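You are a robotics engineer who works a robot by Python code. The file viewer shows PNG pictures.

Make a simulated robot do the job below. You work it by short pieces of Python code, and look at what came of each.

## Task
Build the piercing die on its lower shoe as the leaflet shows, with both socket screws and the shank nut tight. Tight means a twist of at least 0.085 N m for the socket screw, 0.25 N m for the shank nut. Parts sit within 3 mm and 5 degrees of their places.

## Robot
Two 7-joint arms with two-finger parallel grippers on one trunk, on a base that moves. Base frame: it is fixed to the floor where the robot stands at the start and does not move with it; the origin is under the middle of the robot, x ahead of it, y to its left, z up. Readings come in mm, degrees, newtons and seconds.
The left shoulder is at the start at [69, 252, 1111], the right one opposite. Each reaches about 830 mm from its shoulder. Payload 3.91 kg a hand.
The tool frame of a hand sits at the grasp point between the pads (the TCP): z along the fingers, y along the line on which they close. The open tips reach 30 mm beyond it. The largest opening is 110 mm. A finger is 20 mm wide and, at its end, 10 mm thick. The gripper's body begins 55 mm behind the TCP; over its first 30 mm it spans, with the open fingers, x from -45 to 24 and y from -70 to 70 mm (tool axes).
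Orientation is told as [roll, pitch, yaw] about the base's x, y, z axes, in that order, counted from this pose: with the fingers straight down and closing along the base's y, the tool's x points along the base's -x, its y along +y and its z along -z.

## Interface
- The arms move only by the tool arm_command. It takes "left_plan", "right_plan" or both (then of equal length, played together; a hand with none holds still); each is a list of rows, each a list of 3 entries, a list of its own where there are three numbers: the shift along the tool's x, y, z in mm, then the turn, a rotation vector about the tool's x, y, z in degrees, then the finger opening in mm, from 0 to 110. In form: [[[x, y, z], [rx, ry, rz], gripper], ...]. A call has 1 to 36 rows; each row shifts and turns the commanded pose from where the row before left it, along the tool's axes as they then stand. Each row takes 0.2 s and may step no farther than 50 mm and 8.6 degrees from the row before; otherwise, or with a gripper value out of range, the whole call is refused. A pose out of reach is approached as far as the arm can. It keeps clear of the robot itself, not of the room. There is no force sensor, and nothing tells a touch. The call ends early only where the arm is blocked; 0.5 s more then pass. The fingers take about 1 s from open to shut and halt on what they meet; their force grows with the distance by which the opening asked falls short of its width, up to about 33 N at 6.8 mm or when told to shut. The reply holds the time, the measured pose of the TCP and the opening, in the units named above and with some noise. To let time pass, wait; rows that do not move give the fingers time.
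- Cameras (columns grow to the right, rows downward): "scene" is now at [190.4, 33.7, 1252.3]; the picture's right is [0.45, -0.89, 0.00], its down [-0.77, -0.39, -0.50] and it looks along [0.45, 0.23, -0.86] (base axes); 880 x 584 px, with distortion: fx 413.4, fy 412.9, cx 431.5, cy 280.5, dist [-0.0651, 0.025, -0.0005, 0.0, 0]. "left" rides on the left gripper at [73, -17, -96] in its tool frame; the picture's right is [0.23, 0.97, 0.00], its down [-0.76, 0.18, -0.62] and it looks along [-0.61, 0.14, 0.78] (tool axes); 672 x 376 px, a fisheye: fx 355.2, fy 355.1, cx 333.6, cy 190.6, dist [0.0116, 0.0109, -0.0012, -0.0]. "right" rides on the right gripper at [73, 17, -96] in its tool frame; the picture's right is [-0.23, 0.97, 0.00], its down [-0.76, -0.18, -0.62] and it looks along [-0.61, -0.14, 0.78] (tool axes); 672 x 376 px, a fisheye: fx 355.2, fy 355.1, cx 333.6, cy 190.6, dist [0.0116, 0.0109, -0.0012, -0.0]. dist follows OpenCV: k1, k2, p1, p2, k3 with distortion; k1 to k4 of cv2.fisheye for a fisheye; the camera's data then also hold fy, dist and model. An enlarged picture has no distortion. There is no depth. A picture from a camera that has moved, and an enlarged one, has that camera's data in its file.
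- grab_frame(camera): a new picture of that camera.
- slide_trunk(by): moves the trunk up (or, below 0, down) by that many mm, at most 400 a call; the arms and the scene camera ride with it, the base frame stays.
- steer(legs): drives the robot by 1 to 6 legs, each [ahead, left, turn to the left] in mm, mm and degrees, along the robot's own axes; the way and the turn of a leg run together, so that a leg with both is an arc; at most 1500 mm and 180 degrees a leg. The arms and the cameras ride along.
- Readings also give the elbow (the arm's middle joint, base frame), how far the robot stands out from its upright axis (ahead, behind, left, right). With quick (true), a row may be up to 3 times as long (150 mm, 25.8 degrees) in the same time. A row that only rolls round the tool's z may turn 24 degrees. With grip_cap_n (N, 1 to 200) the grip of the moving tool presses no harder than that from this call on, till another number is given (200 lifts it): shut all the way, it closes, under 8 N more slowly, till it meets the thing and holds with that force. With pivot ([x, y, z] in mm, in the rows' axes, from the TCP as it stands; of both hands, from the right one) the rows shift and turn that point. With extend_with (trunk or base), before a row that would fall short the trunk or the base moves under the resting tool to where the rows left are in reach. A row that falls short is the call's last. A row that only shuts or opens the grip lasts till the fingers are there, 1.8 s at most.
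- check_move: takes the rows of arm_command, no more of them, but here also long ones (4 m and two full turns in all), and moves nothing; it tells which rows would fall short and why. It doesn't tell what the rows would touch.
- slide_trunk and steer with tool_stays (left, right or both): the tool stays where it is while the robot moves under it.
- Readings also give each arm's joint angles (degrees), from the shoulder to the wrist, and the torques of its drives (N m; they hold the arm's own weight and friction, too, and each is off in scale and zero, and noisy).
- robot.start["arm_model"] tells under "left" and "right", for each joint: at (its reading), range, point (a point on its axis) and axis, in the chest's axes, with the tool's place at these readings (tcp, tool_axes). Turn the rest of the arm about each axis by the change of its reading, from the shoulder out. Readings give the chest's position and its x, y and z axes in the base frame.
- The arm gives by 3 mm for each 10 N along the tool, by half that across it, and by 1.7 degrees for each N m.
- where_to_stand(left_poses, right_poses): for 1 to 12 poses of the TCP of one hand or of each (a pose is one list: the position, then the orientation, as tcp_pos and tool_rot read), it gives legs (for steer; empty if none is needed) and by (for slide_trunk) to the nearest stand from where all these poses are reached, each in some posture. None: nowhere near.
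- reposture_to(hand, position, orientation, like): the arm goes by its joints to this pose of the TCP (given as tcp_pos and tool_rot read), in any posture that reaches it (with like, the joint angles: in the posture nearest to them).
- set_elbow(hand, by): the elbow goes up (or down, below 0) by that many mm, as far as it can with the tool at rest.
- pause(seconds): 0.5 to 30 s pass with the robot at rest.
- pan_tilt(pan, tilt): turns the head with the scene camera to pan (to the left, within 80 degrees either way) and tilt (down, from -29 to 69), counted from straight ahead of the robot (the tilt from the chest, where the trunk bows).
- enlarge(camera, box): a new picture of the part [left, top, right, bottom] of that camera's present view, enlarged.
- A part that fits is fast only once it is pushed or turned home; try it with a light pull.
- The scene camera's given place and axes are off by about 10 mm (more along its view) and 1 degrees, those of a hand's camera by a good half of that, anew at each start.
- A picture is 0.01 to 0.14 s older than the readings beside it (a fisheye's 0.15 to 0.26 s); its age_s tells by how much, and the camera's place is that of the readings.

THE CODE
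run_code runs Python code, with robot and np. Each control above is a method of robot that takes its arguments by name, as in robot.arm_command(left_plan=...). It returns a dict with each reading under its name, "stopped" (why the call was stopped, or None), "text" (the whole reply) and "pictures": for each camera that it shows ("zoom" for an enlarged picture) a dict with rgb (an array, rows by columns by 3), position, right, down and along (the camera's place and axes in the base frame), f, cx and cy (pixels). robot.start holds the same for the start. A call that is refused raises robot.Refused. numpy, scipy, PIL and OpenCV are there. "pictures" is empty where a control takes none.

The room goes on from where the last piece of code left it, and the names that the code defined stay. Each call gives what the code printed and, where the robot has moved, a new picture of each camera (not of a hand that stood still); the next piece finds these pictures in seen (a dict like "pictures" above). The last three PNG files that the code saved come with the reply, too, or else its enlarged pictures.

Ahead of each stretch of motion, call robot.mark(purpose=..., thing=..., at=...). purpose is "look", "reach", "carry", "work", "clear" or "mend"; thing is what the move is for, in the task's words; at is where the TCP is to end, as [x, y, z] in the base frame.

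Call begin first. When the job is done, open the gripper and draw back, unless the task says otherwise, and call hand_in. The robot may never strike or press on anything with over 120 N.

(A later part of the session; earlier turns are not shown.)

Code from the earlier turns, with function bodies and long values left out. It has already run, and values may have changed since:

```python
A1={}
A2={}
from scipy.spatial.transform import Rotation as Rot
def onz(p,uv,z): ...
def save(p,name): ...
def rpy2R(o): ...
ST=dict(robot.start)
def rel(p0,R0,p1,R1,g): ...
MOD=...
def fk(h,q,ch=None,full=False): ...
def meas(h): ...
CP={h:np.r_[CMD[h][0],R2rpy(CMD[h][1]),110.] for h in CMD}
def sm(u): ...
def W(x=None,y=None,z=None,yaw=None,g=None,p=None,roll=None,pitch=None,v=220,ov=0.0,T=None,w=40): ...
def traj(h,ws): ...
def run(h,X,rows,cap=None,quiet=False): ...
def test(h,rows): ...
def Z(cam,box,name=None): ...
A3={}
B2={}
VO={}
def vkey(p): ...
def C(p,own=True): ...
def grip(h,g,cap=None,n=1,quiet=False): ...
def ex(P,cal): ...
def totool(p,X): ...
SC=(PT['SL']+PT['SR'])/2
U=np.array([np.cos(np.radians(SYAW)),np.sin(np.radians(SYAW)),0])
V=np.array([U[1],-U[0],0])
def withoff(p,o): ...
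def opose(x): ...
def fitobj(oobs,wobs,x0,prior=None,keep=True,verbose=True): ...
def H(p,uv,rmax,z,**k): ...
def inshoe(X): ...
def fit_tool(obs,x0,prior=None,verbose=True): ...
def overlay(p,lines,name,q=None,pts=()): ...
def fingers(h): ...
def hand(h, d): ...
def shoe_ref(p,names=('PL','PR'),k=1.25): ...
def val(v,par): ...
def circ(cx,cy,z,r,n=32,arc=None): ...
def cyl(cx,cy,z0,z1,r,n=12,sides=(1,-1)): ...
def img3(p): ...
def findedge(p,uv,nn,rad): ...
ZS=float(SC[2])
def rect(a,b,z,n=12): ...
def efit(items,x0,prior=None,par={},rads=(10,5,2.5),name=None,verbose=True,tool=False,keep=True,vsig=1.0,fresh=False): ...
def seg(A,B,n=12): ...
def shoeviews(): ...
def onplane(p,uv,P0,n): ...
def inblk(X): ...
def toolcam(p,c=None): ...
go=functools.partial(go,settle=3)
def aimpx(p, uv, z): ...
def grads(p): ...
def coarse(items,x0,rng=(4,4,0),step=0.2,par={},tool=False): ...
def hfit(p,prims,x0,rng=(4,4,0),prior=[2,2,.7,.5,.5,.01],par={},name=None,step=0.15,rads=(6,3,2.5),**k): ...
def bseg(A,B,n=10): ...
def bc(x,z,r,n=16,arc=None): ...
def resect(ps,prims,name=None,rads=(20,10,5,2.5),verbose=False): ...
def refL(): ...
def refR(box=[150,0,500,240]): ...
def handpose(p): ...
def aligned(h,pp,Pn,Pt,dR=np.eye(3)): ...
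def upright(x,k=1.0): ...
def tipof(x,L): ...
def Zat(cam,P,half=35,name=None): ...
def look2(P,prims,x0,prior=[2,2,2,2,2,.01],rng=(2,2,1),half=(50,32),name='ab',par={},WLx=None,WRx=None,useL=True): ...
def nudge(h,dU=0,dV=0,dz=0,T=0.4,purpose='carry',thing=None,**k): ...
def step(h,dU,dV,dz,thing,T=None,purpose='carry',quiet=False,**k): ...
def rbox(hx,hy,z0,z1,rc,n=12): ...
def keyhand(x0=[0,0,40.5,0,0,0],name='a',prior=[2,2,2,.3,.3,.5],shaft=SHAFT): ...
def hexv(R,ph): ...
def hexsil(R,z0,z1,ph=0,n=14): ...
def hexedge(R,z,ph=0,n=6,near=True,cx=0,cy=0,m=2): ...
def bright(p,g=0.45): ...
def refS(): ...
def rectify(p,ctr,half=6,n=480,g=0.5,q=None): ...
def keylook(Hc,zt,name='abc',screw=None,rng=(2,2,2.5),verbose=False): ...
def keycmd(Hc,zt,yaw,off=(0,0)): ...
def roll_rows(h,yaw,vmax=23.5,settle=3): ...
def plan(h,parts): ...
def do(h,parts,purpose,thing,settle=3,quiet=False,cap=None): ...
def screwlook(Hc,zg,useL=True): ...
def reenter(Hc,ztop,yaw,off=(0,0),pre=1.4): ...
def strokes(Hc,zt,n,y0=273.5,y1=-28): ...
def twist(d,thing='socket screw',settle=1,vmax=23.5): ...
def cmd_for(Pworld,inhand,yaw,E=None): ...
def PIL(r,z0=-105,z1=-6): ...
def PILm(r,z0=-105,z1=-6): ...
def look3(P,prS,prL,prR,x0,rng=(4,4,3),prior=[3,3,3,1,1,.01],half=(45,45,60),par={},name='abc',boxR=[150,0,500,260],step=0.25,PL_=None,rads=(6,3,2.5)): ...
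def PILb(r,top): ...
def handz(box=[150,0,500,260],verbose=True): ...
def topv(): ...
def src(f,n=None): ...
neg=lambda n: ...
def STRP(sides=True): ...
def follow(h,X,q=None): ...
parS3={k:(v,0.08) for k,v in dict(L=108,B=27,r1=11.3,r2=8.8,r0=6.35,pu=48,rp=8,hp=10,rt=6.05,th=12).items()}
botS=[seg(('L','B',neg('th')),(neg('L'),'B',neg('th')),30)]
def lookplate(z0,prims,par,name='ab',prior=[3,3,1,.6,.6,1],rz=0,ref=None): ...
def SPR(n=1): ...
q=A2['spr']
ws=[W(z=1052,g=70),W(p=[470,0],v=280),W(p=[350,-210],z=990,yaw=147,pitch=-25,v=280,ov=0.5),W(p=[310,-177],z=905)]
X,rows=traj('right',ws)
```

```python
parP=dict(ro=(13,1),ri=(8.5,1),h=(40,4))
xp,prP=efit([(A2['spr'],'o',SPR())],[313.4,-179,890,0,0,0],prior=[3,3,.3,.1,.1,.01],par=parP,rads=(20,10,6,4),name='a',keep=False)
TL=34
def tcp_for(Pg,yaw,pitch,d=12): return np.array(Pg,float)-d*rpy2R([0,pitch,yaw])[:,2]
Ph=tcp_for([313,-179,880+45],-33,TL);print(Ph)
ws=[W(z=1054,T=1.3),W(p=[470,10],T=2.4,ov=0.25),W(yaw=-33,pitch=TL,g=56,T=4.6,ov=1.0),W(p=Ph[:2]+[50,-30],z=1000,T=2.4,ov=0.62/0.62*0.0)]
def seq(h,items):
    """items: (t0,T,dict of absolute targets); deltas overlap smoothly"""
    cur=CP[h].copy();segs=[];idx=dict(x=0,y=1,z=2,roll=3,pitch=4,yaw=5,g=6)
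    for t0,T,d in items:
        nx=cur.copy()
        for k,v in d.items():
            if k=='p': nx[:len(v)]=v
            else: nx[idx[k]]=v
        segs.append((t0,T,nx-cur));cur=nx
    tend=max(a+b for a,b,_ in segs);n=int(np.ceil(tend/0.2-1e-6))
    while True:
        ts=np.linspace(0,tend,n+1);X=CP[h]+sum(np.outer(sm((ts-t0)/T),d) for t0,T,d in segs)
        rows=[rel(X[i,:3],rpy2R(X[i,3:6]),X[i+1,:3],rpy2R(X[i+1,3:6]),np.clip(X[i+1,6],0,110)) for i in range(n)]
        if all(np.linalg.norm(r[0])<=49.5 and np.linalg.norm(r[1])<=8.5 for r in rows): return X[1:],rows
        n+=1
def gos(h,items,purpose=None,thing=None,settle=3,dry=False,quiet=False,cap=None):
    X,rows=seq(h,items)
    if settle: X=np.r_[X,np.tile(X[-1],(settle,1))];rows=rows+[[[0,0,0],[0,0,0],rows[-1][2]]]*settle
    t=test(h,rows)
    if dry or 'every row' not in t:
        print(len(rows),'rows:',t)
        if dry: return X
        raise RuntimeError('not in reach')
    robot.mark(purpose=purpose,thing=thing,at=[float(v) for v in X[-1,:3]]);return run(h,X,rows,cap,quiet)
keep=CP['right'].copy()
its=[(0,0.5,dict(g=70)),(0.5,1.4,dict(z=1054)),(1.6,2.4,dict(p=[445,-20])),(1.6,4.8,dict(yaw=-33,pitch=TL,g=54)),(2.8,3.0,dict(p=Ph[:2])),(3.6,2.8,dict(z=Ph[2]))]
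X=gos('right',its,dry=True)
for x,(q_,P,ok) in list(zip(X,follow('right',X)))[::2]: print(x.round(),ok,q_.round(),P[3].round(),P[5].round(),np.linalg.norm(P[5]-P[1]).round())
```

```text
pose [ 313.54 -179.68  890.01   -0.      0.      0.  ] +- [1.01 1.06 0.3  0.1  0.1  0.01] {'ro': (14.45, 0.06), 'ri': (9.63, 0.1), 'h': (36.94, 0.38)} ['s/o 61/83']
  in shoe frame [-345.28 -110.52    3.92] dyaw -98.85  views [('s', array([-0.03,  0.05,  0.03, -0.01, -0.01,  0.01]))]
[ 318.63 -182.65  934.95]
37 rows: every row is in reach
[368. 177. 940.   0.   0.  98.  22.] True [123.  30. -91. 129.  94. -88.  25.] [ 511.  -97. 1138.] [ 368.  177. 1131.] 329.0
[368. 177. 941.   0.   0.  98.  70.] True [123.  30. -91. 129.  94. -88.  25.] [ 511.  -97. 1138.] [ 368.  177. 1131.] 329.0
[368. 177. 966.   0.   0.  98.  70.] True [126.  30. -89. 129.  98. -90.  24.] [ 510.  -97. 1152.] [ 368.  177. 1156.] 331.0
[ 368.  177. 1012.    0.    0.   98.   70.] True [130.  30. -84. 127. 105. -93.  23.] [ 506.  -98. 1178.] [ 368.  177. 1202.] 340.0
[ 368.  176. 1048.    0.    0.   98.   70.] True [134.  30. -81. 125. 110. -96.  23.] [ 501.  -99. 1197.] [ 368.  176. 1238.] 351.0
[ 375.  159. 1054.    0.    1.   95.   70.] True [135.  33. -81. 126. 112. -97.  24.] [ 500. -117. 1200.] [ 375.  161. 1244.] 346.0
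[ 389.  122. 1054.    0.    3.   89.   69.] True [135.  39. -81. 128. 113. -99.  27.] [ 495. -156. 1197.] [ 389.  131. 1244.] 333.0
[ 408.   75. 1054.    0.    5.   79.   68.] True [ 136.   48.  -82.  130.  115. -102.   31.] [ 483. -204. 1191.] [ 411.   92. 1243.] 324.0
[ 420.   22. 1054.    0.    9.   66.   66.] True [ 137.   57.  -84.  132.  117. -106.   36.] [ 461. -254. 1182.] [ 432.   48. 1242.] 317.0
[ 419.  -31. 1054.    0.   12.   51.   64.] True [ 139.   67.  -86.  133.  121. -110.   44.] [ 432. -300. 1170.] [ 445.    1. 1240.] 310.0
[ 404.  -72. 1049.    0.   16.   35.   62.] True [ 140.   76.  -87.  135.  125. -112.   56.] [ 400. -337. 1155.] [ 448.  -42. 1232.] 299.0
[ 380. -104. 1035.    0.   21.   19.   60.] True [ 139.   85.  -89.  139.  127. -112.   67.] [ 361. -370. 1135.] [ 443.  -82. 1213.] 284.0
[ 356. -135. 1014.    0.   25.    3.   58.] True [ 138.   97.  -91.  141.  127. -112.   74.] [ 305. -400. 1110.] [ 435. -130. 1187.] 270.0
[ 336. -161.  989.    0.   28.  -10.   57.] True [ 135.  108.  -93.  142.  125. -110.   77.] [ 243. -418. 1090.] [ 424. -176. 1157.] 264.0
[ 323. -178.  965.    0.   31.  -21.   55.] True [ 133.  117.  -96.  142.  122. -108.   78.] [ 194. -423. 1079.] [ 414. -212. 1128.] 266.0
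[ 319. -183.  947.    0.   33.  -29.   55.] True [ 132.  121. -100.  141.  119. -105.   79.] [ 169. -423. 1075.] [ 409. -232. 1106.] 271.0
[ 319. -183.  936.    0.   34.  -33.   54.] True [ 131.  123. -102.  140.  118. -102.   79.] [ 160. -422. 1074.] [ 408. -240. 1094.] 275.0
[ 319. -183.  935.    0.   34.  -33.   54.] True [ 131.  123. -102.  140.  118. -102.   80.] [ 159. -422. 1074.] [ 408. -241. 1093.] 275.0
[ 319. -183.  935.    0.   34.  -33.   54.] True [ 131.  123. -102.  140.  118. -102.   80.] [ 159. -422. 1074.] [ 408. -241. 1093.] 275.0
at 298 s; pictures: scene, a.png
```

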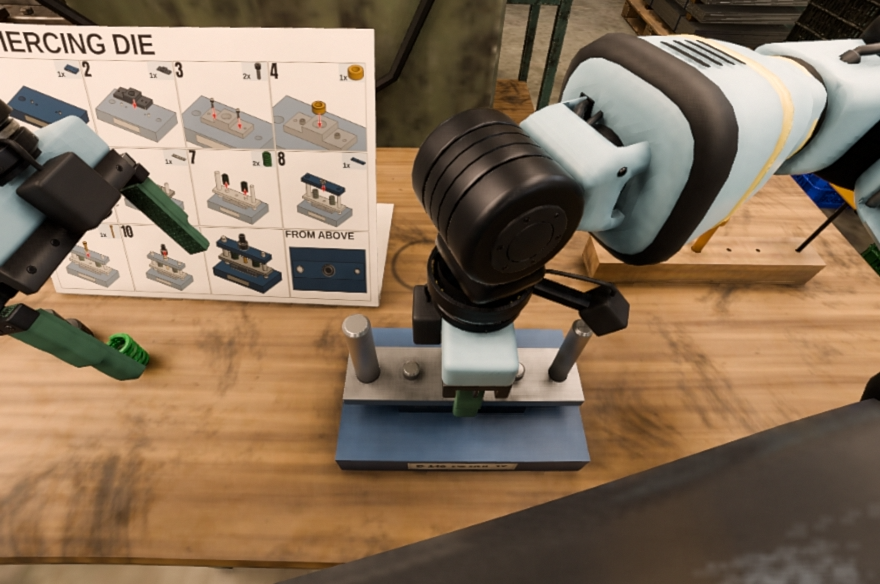

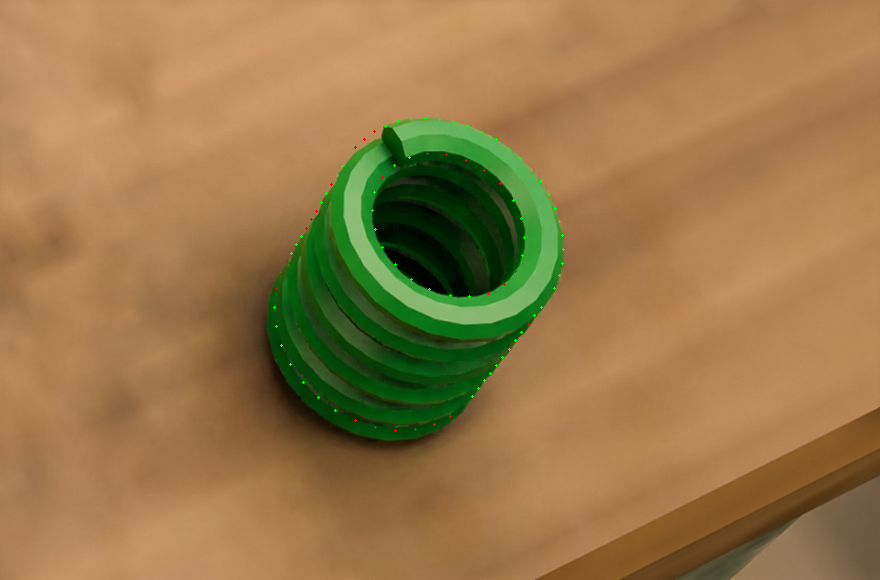

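```python
Ph=tcp_for([312,-179.5,880+50],-33,TL)
gos('right',[(0,0.5,dict(g=70)),(0.6,1.4,dict(z=1054))],'clear','stripper plate',settle=0,quiet=True)
its=[(0,2.3,dict(p=[462,-45])),(0,4.6,dict(yaw=-33,g=56)),(0,4.0,dict(pitch=TL)),(1.4,3.2,dict(p=Ph[:2])),(1.2,3.6,dict(z=Ph[2]))]
gos('right',its,'reach','right spring')
print(ST['right_elbow'])
p=Z('right',[250,70,430,250],'a.png')
```

```text
right [316.9, -183.5, 936.8] [0.1, 33.9, -32.8] w 55.9 q [126.9, 122.6, -99.5, 140.1, 118.4, -100.0, 78.1] tau [-0.75, -2.57, 6.18, 0.95, 0.6, -0.19, 0.12] stopped None t 307.1
  meas-cmd [-0.73 -0.35 -3.15  0.02 -0.13  0.14]
[154.9, -422.0, 1087.1]
at 307 s; pictures: scene, right, a.png
```

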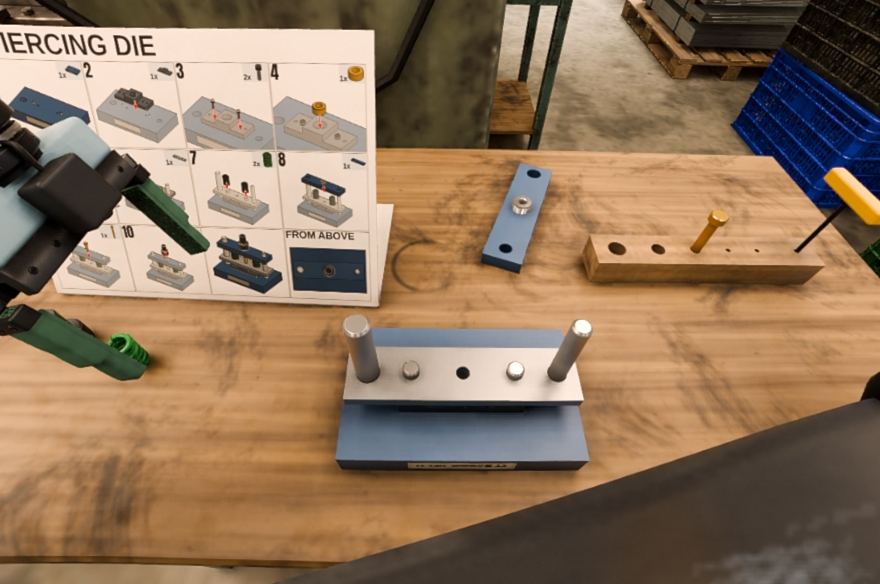

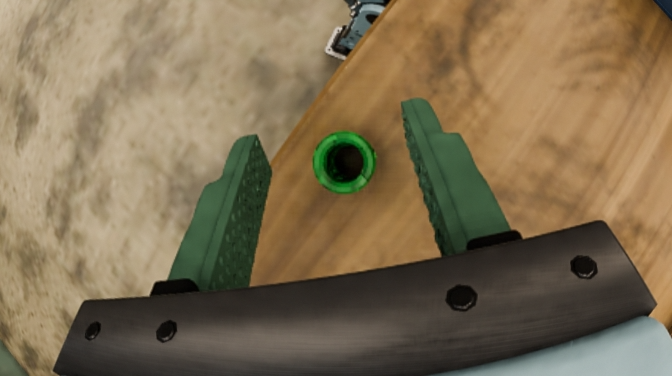

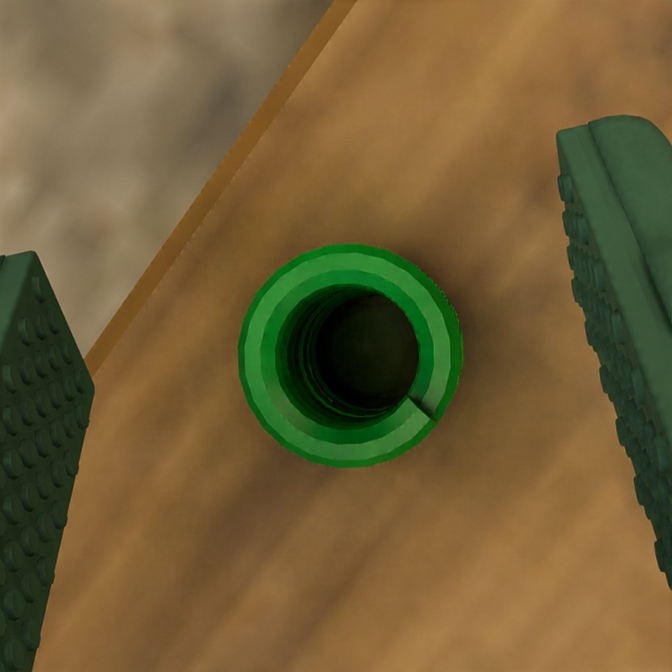

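```python
RING=[circ(0,0,0,'ro',36),circ(0,0,0,'ri',24)]
def ringfit(p,P0,name='a'):
    par=dict(ro=(14.45,.3),ri=(9.55,.3));it=[(p,'o',RING)]
    x=coarse(it,np.r_[P0,0,0,0],(8,8,0),0.3,par)
    return efit(it,x,prior=[5,5,.3,.1,.1,.01],par=par,rads=(10,6,4),name=name,vsig=0.01,keep=False)[0]
xp=ringfit(p,[313,-179,891])
m=np.array(ST['right_tcp_pos']) if 'right_tcp_pos' in ST else meas('right')[:3];print(m)
Gp=m+12*rpy2R(CP['right'][3:6])[:,2];print('spring-G',xp[:3]-Gp)
Sw,_=refS();x=lookplate(ZS+36,STRP()+botS,parS3,rz=3,prior=[1,1,3,1,1,1],name='bc')
```

```text
pose [ 313.93 -179.67  890.98    0.     -0.     -0.  ] +- [0.05 0.06 0.3  0.1  0.1  0.01] {'ro': (14.31, 0.05), 'ri': (9.42, 0.06)} ['r/o 49/59']
  in shoe frame [-345.33 -110.14    4.89] dyaw -98.85  views [('r', array([-0.,  0., -0.,  0., -0., -0.]))]
[ 316.9 -183.5  936.8]
spring-G [  2.66   0.18 -35.87]
pose [369.37 178.1  920.79   0.34  -0.21  98.9 ] +- [0.19 0.14 0.41 0.27 0.18 0.1 ] {'L': (108.02, 0.07), 'B': (26.89, 0.06), 'r1': (11.32, 0.07), 'r2': (8.82, 0.07), 'r0': (6.41, 0.06), 'pu': (48.05, 0.06), 'rp': (7.97, 0.05), 'hp': (10.01, 0.08), 'rt': (6.08, 0.06), 'th': (11.96, 0.08)} ['s/o 107/118', 's/o 111/118', 's/w 102/135']
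  in shoe frame [-0.34 -0.33 34.7 ] dyaw 0.06  views [('s', array([-0.06,  0.07,  0.2 , -0.01, -0.01, -0.01]))]
  holes [87.66 -0.42 35.02] [-88.34  -0.25  34.38]
at 307 s; pictures: a.png, b.png, c.png
```

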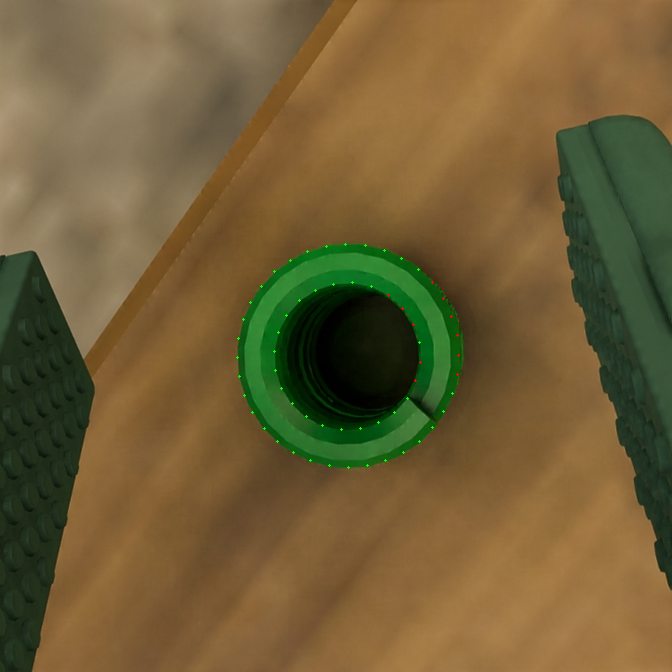

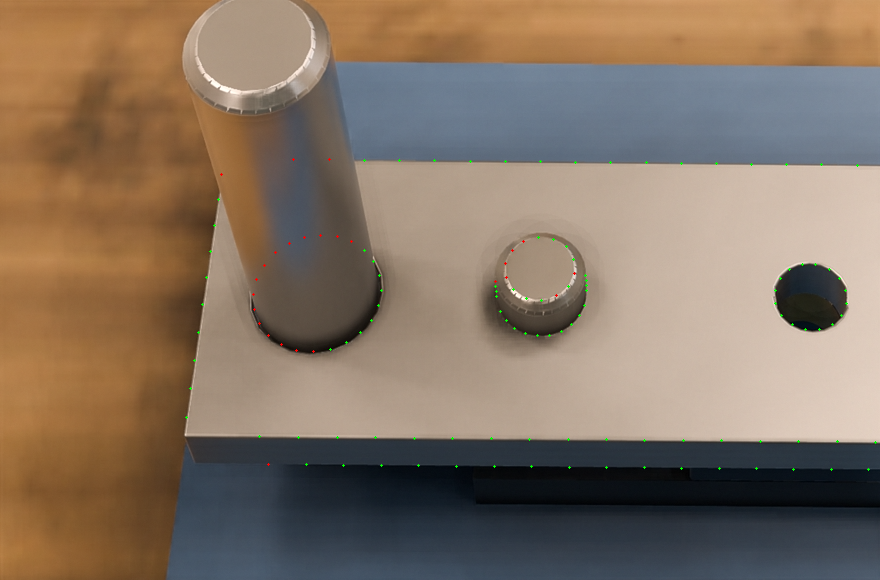

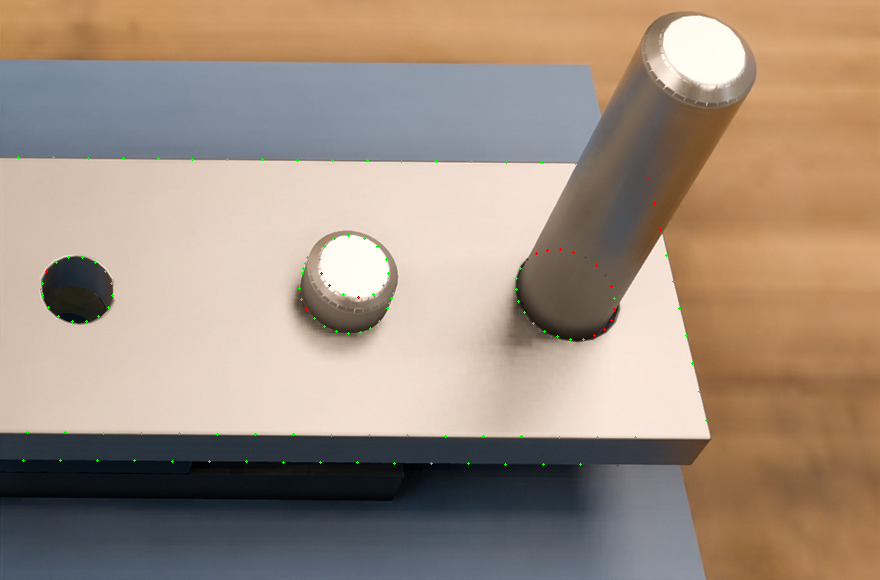

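```python
tg=CP['right'][:3]+[2.4,0.2,-46]
go('right',[W(p=tg[:2],T=0.6),W(z=tg[2],g=42,T=1.3,ov=0.95)],'reach','right spring',settle=2)
grip('right',0,n=2)
p=Z('right',[250,70,430,250])
m=meas('right')[:3];xp=ringfit(p,[313.9,-179.7,891]);Gp=m+12*rpy2R(CP['right'][3:6])[:,2];print('spring-G',xp[:3]-Gp)
```

```text
right [320.6, -183.8, 891.7] [-0.1, 34.2, -33.0] w 42.2 q [123.3, 121.0, -107.6, 137.9, 111.1, -92.4, 73.4] tau [-0.18, -0.87, 6.5, 1.91, 0.62, -0.21, 0.14] stopped None t 309.0
  meas-cmd [ 0.57 -0.85 -2.25  0.04  0.21  0.06]
right [320.7, -183.7, 891.7] [-0.1, 34.2, -33.0] w 28.1 q [123.3, 121.0, -107.6, 137.9, 111.1, -92.4, 73.4] tau [-0.83, -1.34, 6.03, 1.74, 0.62, -0.23, 0.07] stopped None t 310.0
  meas-cmd [ 0.67 -0.75 -2.25  0.04  0.21  0.06]
pose [ 314.   -180.11  890.99    0.     -0.      0.  ] +- [0.05 0.05 0.3  0.1  0.1  0.01] {'ro': (14.41, 0.05), 'ri': (9.47, 0.05)} ['r/o 45/59']
  in shoe frame [-345.78 -110.13    4.89] dyaw -98.85  views [('r', array([-0.,  0., -0., -0., -0., -0.]))]
Traceback (most recent call last):
  File "code137", line 5, in <module>
    m=meas('right')[:3];xp=ringfit(p,[313.9,-179.7,891]);Gp=m+12*rpy2R(CP['right'][3:6])[:,2];print('spring-G',xp[:3]-Gp)
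                                                            ~^~~~~~~~~~~~~~~~~~~~~~~~~~~~~~~~
ValueError: setting an array element with a sequence. The requested array has an inhomogeneous shape after 2 dimensions. The detected shape was (2, 3) + inhomogeneous part.
at 310 s; pictures: scene, right, a.png
```

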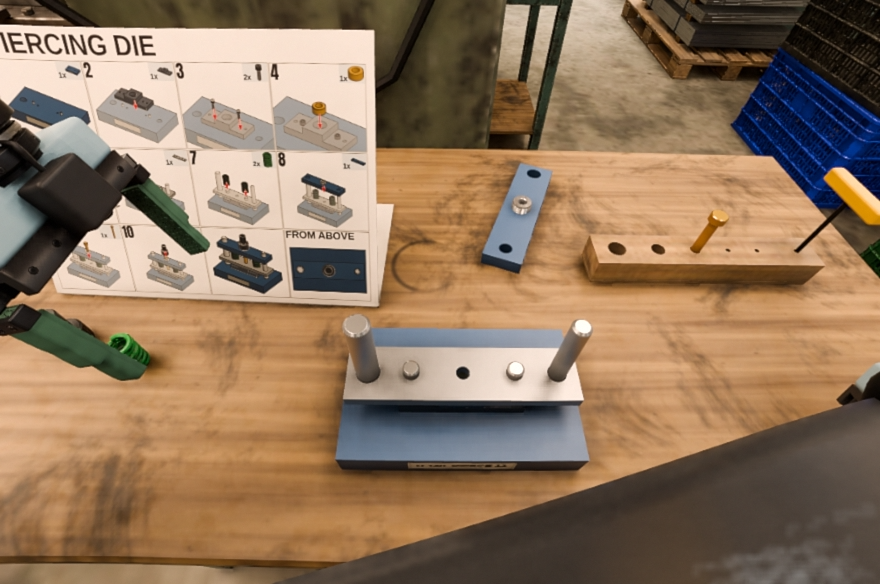

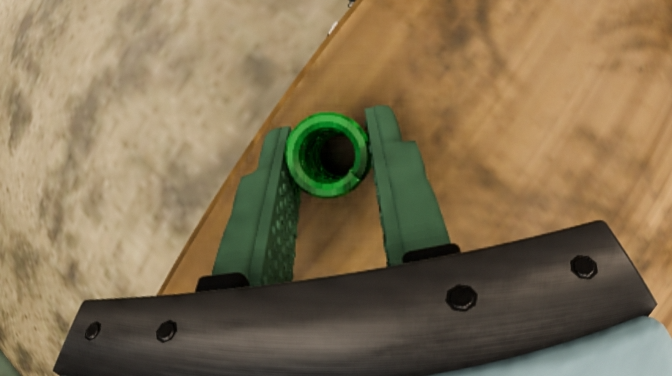

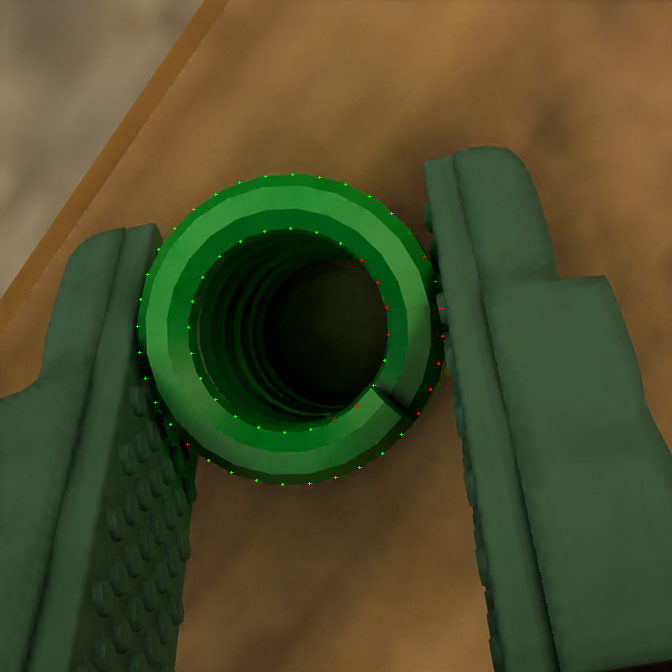

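```python
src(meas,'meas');print([k for k in ST if 'right' in k])
PEGR=np.r_[SC[:2],ZS+35.5]-48.3*U-0.3*V;PEGL=np.r_[SC[:2],ZS+35.5]+47.7*U-0.35*V
inh=np.array([-7.58,-0.63,-41.7])
def Rz(a): return Rot.from_euler('z',a,degrees=True).as_matrix()
for yaw in (98.85,80,70,60):
    tg=PEGR-Rz(yaw)@inh-[1.2,0.9,-1.7]
    its=[(0,3.4,dict(z=1060)),(0.7,2.8,dict(p=[462,-45])),(0.8,4.2,dict(yaw=yaw)),(2.4,2.6,dict(p=tg[:2])),(4.7,1.6,dict(z=tg[2]+16))]
    X=gos('right',its,dry=True,settle=0);F=follow('right',X)
    print(yaw,tg,'min q6',min(f[0][5] for f in F),'max q4',max(f[0][3] for f in F),F[-1][0].round(),F[-1][1][3].round())
```

```text
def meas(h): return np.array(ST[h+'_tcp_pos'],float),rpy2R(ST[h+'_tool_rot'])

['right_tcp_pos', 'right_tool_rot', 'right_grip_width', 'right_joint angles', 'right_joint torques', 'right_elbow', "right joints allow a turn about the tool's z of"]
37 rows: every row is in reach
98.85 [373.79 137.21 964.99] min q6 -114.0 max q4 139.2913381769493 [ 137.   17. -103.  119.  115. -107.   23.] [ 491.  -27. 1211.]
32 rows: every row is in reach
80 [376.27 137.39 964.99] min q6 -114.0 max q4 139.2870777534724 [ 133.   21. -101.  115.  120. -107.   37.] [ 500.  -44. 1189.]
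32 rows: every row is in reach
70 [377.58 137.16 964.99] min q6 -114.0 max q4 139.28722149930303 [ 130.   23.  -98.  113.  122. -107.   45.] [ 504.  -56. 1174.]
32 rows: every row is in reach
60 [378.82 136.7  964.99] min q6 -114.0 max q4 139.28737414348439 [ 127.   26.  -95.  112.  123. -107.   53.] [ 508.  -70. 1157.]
at 310 s; pictures: scene
```

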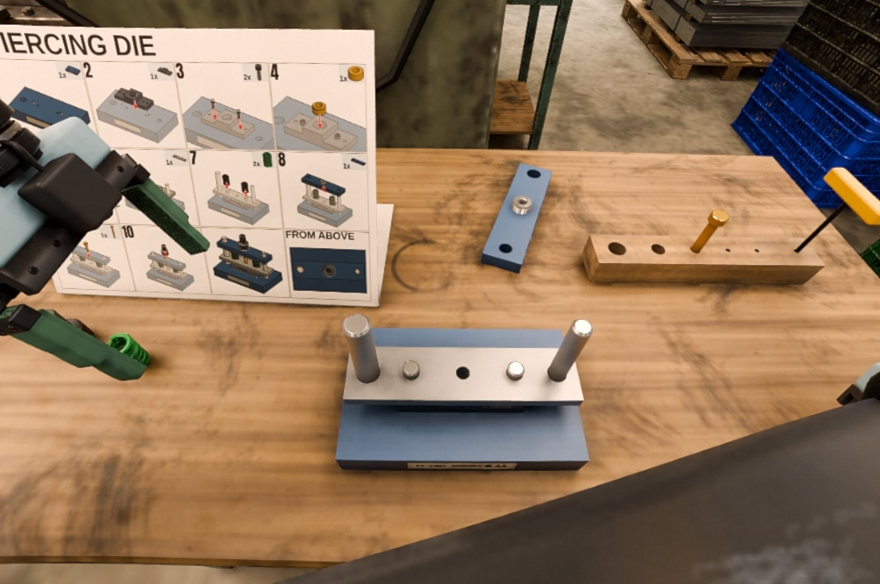

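```python
yaw=80;tg=PEGR-Rz(yaw)@inh-[1.2,0.9,-1.7]
its=[(0,3.4,dict(z=1060)),(0.7,2.8,dict(p=[462,-45])),(0.8,4.2,dict(yaw=yaw)),(2.4,2.6,dict(p=tg[:2])),(4.7,1.6,dict(z=tg[2]+17))]
gos('right',its,'carry','right spring')
p=Z('right',[260,80,400,220],'a.png');Zat('scene',PEGR+[0,0,20],40,'b.png');Zat('left',PEGR+[0,0,20],50,'c.png')
```

```text
right [377.1, 136.1, 979.3] [0.0, 34.2, 79.8] w 27.8 q [140.0, 19.2, -107.5, 114.4, 123.3, -101.7, 33.3] tau [15.58, 1.05, 7.47, -1.12, 0.44, -0.55, 0.07] stopped None t 317.1
  meas-cmd [ 0.83 -1.29 -2.69 -0.2   0.04 -0.2 ]
at 317 s; pictures: scene, right, a.png, b.png, c.png
```

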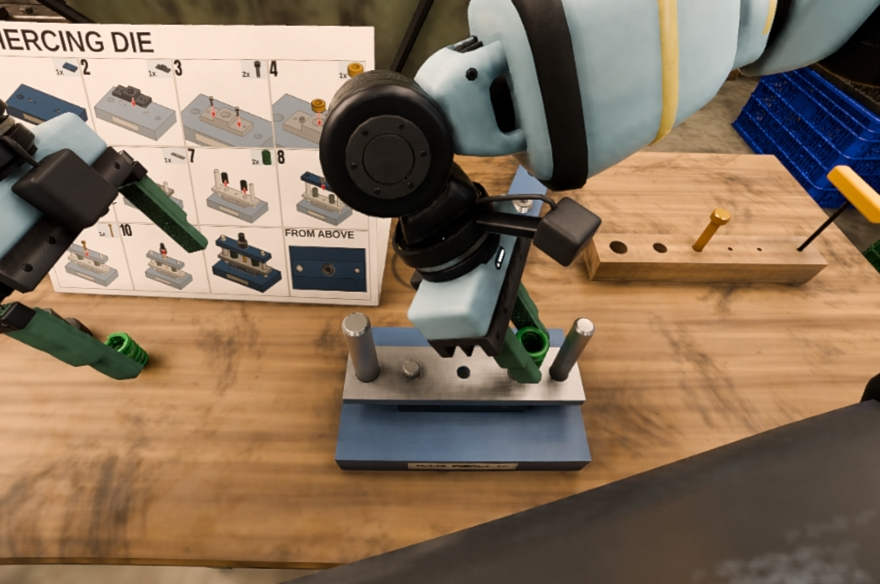

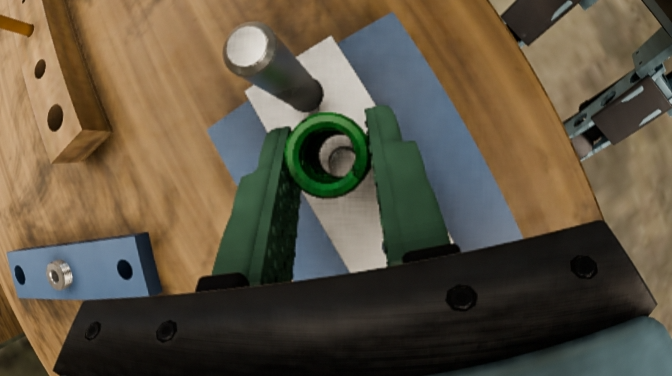

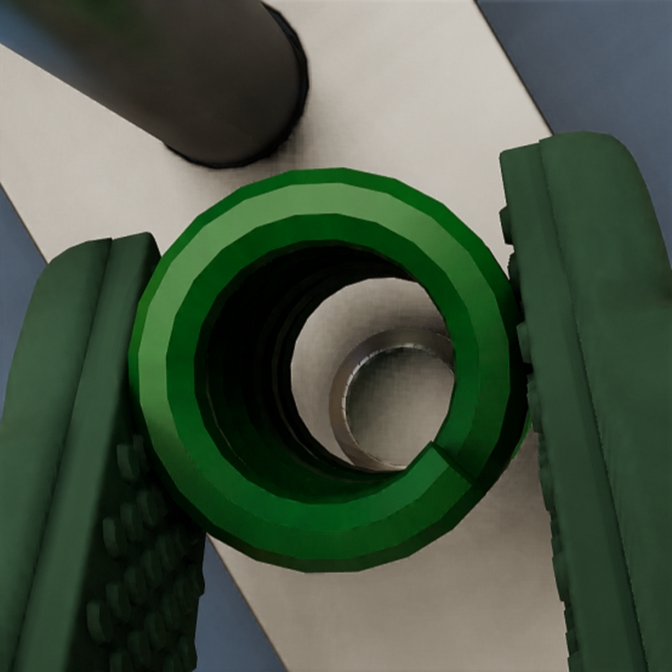

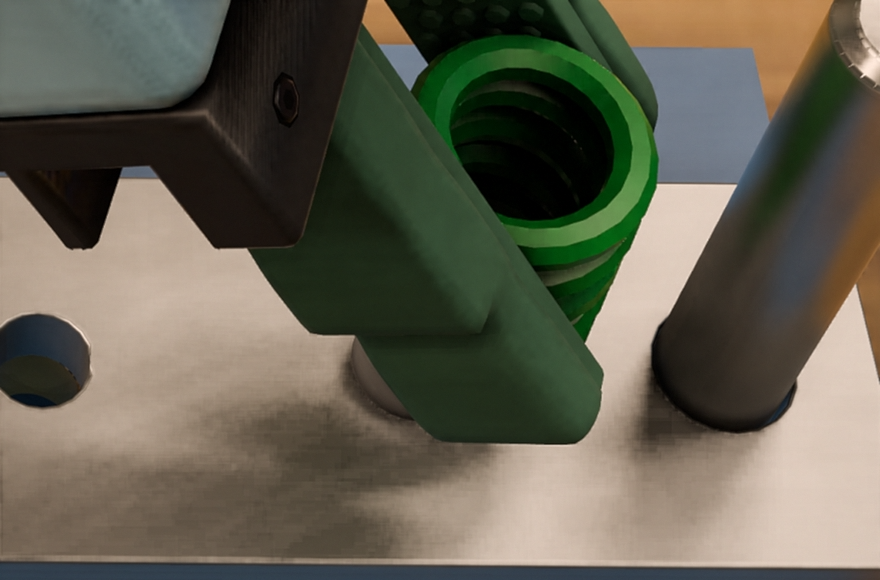

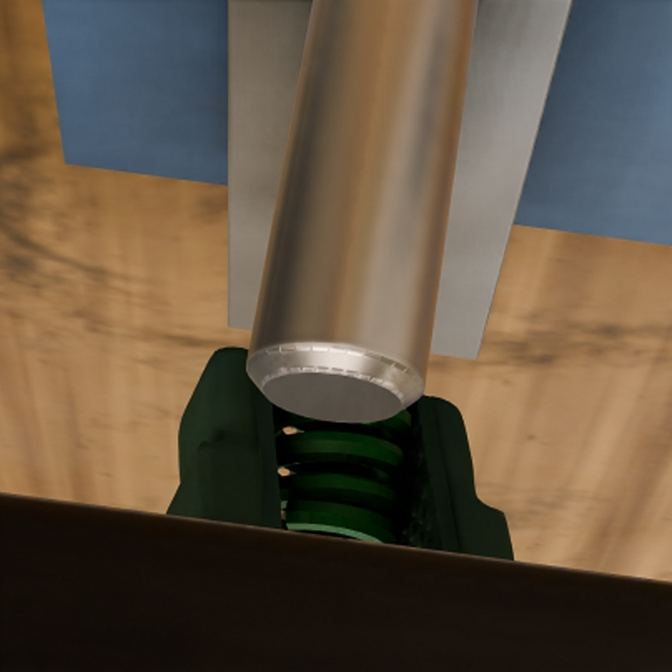

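```python
def circfit(P):
    A=np.c_[2*P[:,:2],np.ones(len(P))];s=np.linalg.lstsq(A,(P[:,:2]**2).sum(1),rcond=None)[0];return s[:2],np.sqrt(s[2]+s[:2]@s[:2])
q=C(p);zb=979.3-41.7
cb,rb=circfit(onz(q,np.array([[290,372],[300,330],[330,294],[370,279],[410,280],[300,418],[325,450],[355,468]],float),zb+2));print(cb,rb)
cp_,rp_=circfit(onz(q,np.array([[329,408],[338,370],[365,340],[410,326],[445,332],[338,445],[358,468]],float),ZS+35.5+8));print(cp_,rp_)
ct,rt=circfit(onz(q,np.array([[344,405],[355,372],[380,352],[415,345],[448,358],[352,440],[372,460]],float),ZS+35.5+10));print(ct,rt)
d=(cp_+ct)/2-cb;print(d@U[:2],d@V[:2])
xp=ringfit(p,np.r_[cb,zb+41]);print(inshoe(np.r_[cb,zb]))
```

```text
[376.06 126.16] 9.253636631393253
[375.98 129.62] 8.23927138950778
[376.07 129.68] 6.369139092622614
3.4562619816506994 0.5066201667278768
pose [376.11 126.12 978.58   0.     0.     0.  ] +- [0.06 0.04 0.3  0.1  0.1  0.01] {'ro': (14.38, 0.05), 'ri': (9.44, 0.05)} ['r/o 42/58']
  in shoe frame [-52.75  -1.66  92.49] dyaw -98.85  views [('r', array([-0.,  0., -0., -0., -0., -0.]))]
[-52.7   -1.71  51.51]
at 317 s; pictures: a.png
```

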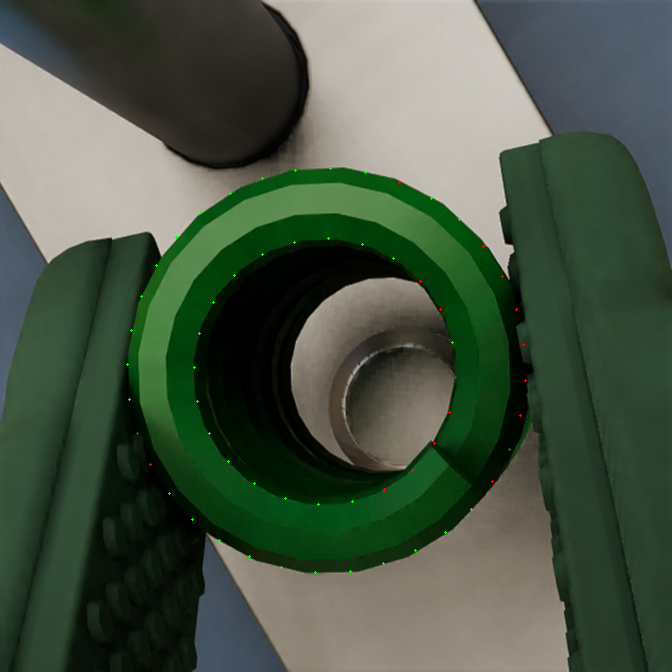

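```python
tg=CP['right'][:3]+3.3*U+0.5*V
go('right',[W(p=tg[:2],T=0.5),W(z=tg[2]-17,T=1.1,ov=0.5)],'carry','right spring')
p=Z('right',[260,80,400,220],'a.png');Zat('scene',PEGR+[0,0,20],40,'b.png')
```

```text
right [376.6, 140.4, 964.2] [-0.2, 34.2, 79.6] w 27.8 q [138.1, 18.2, -108.3, 113.7, 121.5, -100.7, 33.6] tau [14.1, -0.19, 6.14, -1.07, 0.02, 0.26, 0.1] stopped None t 319.2
  meas-cmd [ 0.34 -0.33 -0.79 -0.23 -0.13 -0.29]
at 319 s; pictures: scene, right, a.png, b.png
```

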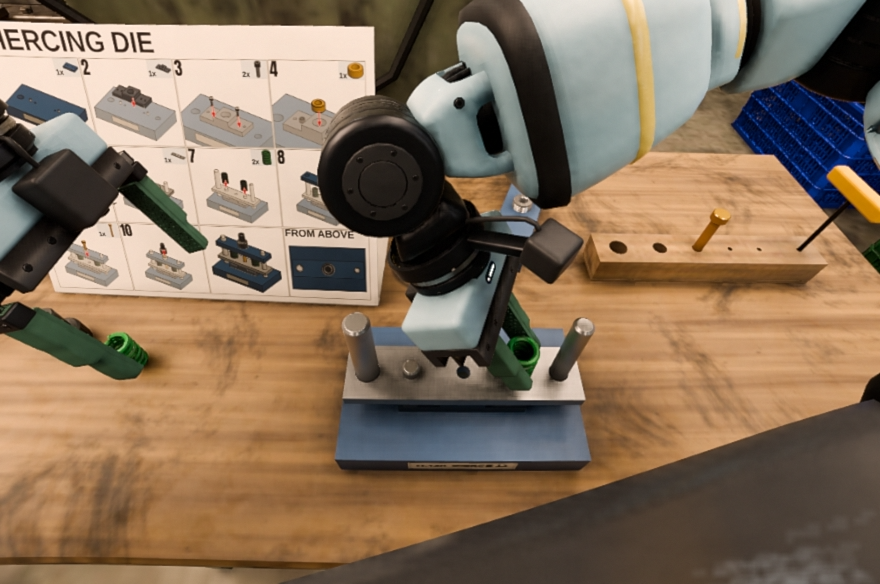

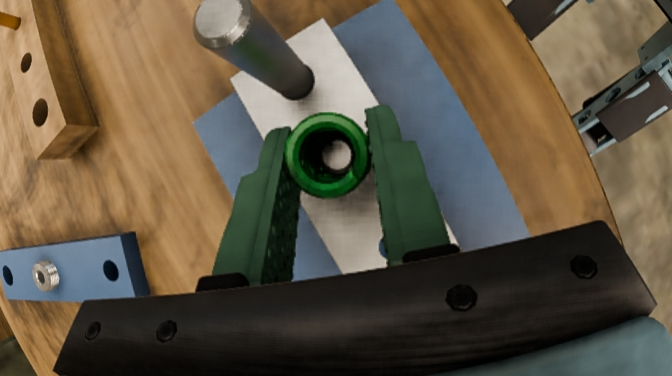

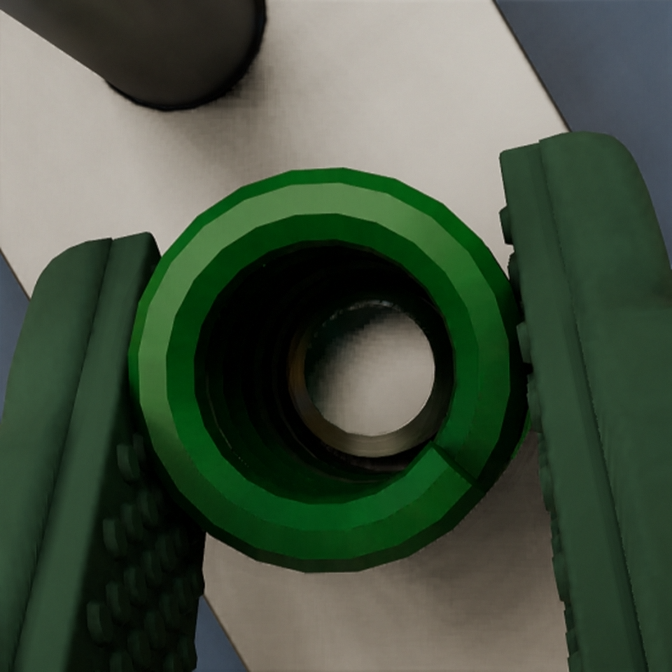

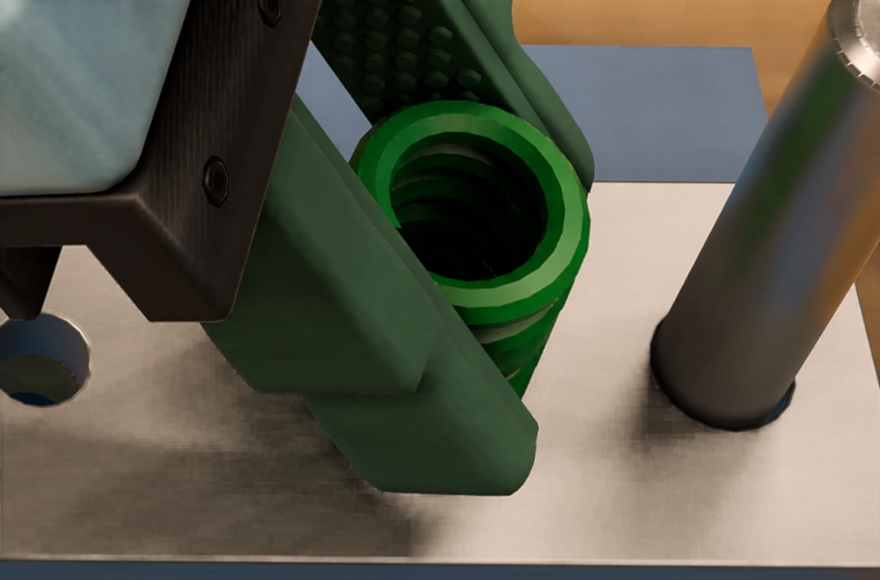

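```python
save(A3['upper'],'a.png');save(A2['upper'],'b.png');save(A1['upper'],'c.png')
for A in (A1,A2,A3): print(vkey(A['upper']) in VO,A['upper']['position'])
```

```text
True [ 204.5   56.4 1285.7]
True [ 205.6  -21.7 1263.2]
True [ 210.1  177.1 1259.1]
at 319 s; pictures: a.png, b.png, c.png
```

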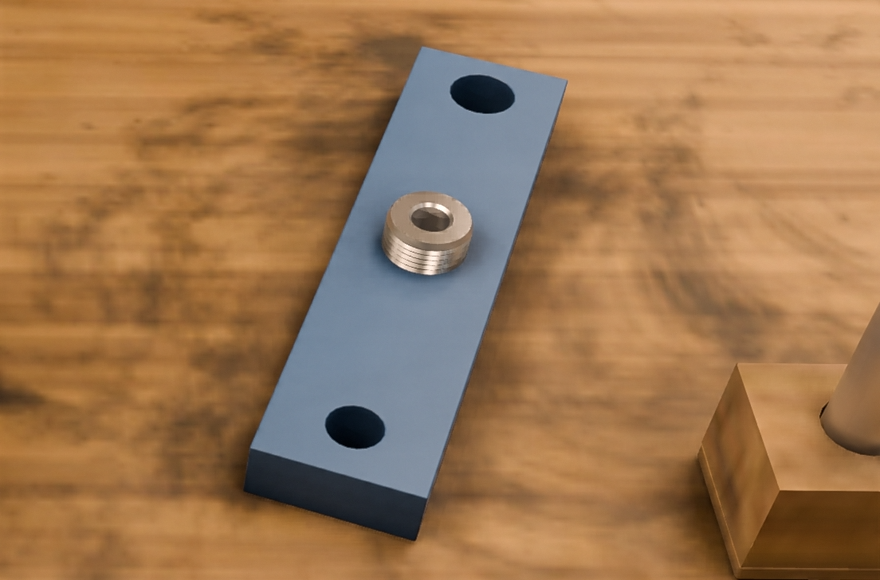

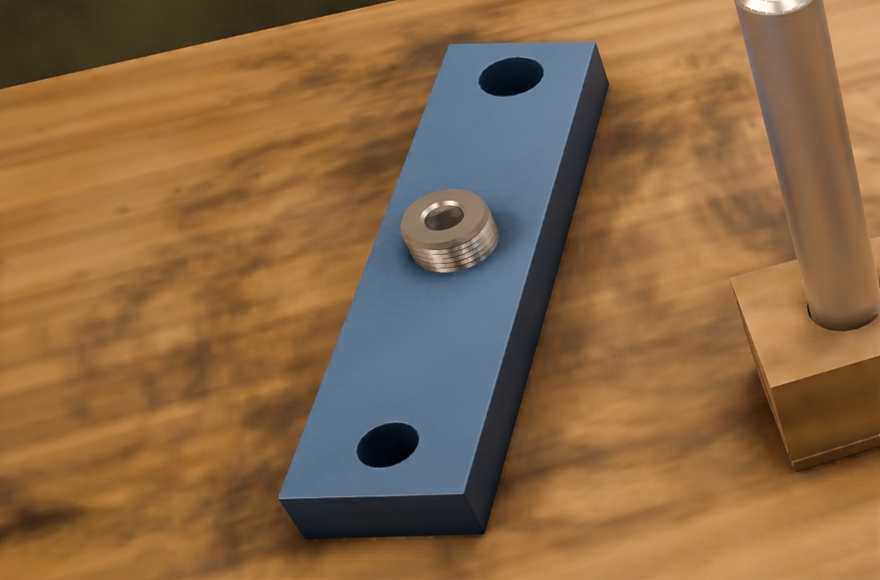

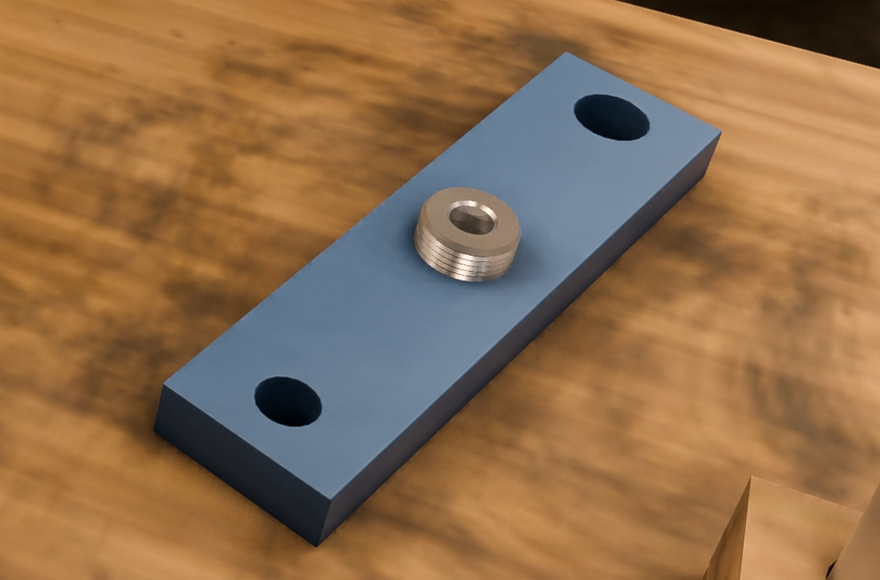

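```python
def UPP(boss=True):
    L,B='L','B'
    out=[seg((L,B,0),(neg(L),B,0),30),seg((L,neg(B),0),(neg(L),neg(B),0),30),seg((L,B,0),(L,neg(B),0),10),seg((neg(L),B,0),(neg(L),neg(B),0),10),
         circ(88,0,0,'r1',24),circ(-88,0,0,'r2',24)]
    if boss: out+=[circ(0,0,0,'rb',12,arc=(-70,70)),cyl(0,0,1,lambda p:p['hb']-2,'rb',5),circ(0,0,'hb','rt',12,arc=(120,240)),circ(0,0,'hb','rc',16)]
    return out
parU=dict(L=(108,1),B=(27,1),r1=(11.3,.5),r2=(8.8,.5),rb=(15,1),hb=(12,2),rt=(14,1),rc=(7.3,1),th=(20,2))
botU=[seg((neg('L'),'B',neg('th')),(neg('L'),neg('B'),neg('th')),10)]
pts=onz(C(A3['upper']),np.array([[482,94],[355,427]],float),870);print(pts,np.linalg.norm(pts[0]-pts[1]))
c=pts.mean(0);d=pts[0]-pts[1];x0=np.r_[c,0,0,np.degrees(np.arctan2(d[1],d[0]))]
xu,prU=efit([(A['upper'],'o',UPP()+botU) for A in (A1,A2,A3)],x0,prior=[3,3,3,.2,.2,2],par=parU,rads=(20,12,7,4,2.5),name='abc',keep=False,vsig=2)
```

```text
[[757.08 104.05 870.  ]
 [584.77 141.55 870.  ]] 176.35034370234163
pose [670.31 122.43 870.44   0.04  -0.03 -12.3 ] +- [1.32 1.31 1.54 0.15 0.13 0.12] {'L': (108.02, 0.13), 'B': (26.85, 0.08), 'r1': (11.24, 0.08), 'r2': (8.81, 0.06), 'rb': (13.89, 0.08), 'hb': (11.2, 0.15), 'rt': (14.0, 0.21), 'rc': (6.14, 0.09), 'th': (19.37, 0.21)} ['s/o 185/187', 's/o 187/188', 's/o 187/188']
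  in shoe frame [-101.63  288.47  -15.66] dyaw -111.14  views [('s', array([-0.01, -0.02,  0.2 , -0.01,  0.  ,  0.  ])), ('s', array([-0.24,  0.09,  0.07, -0.  , -0.02, -0.01])), ('s', array([ 0.26, -0.01, -0.14, -0.03,  0.03, -0.01]))]
at 319 s; pictures: a.png, b.png, c.png
```

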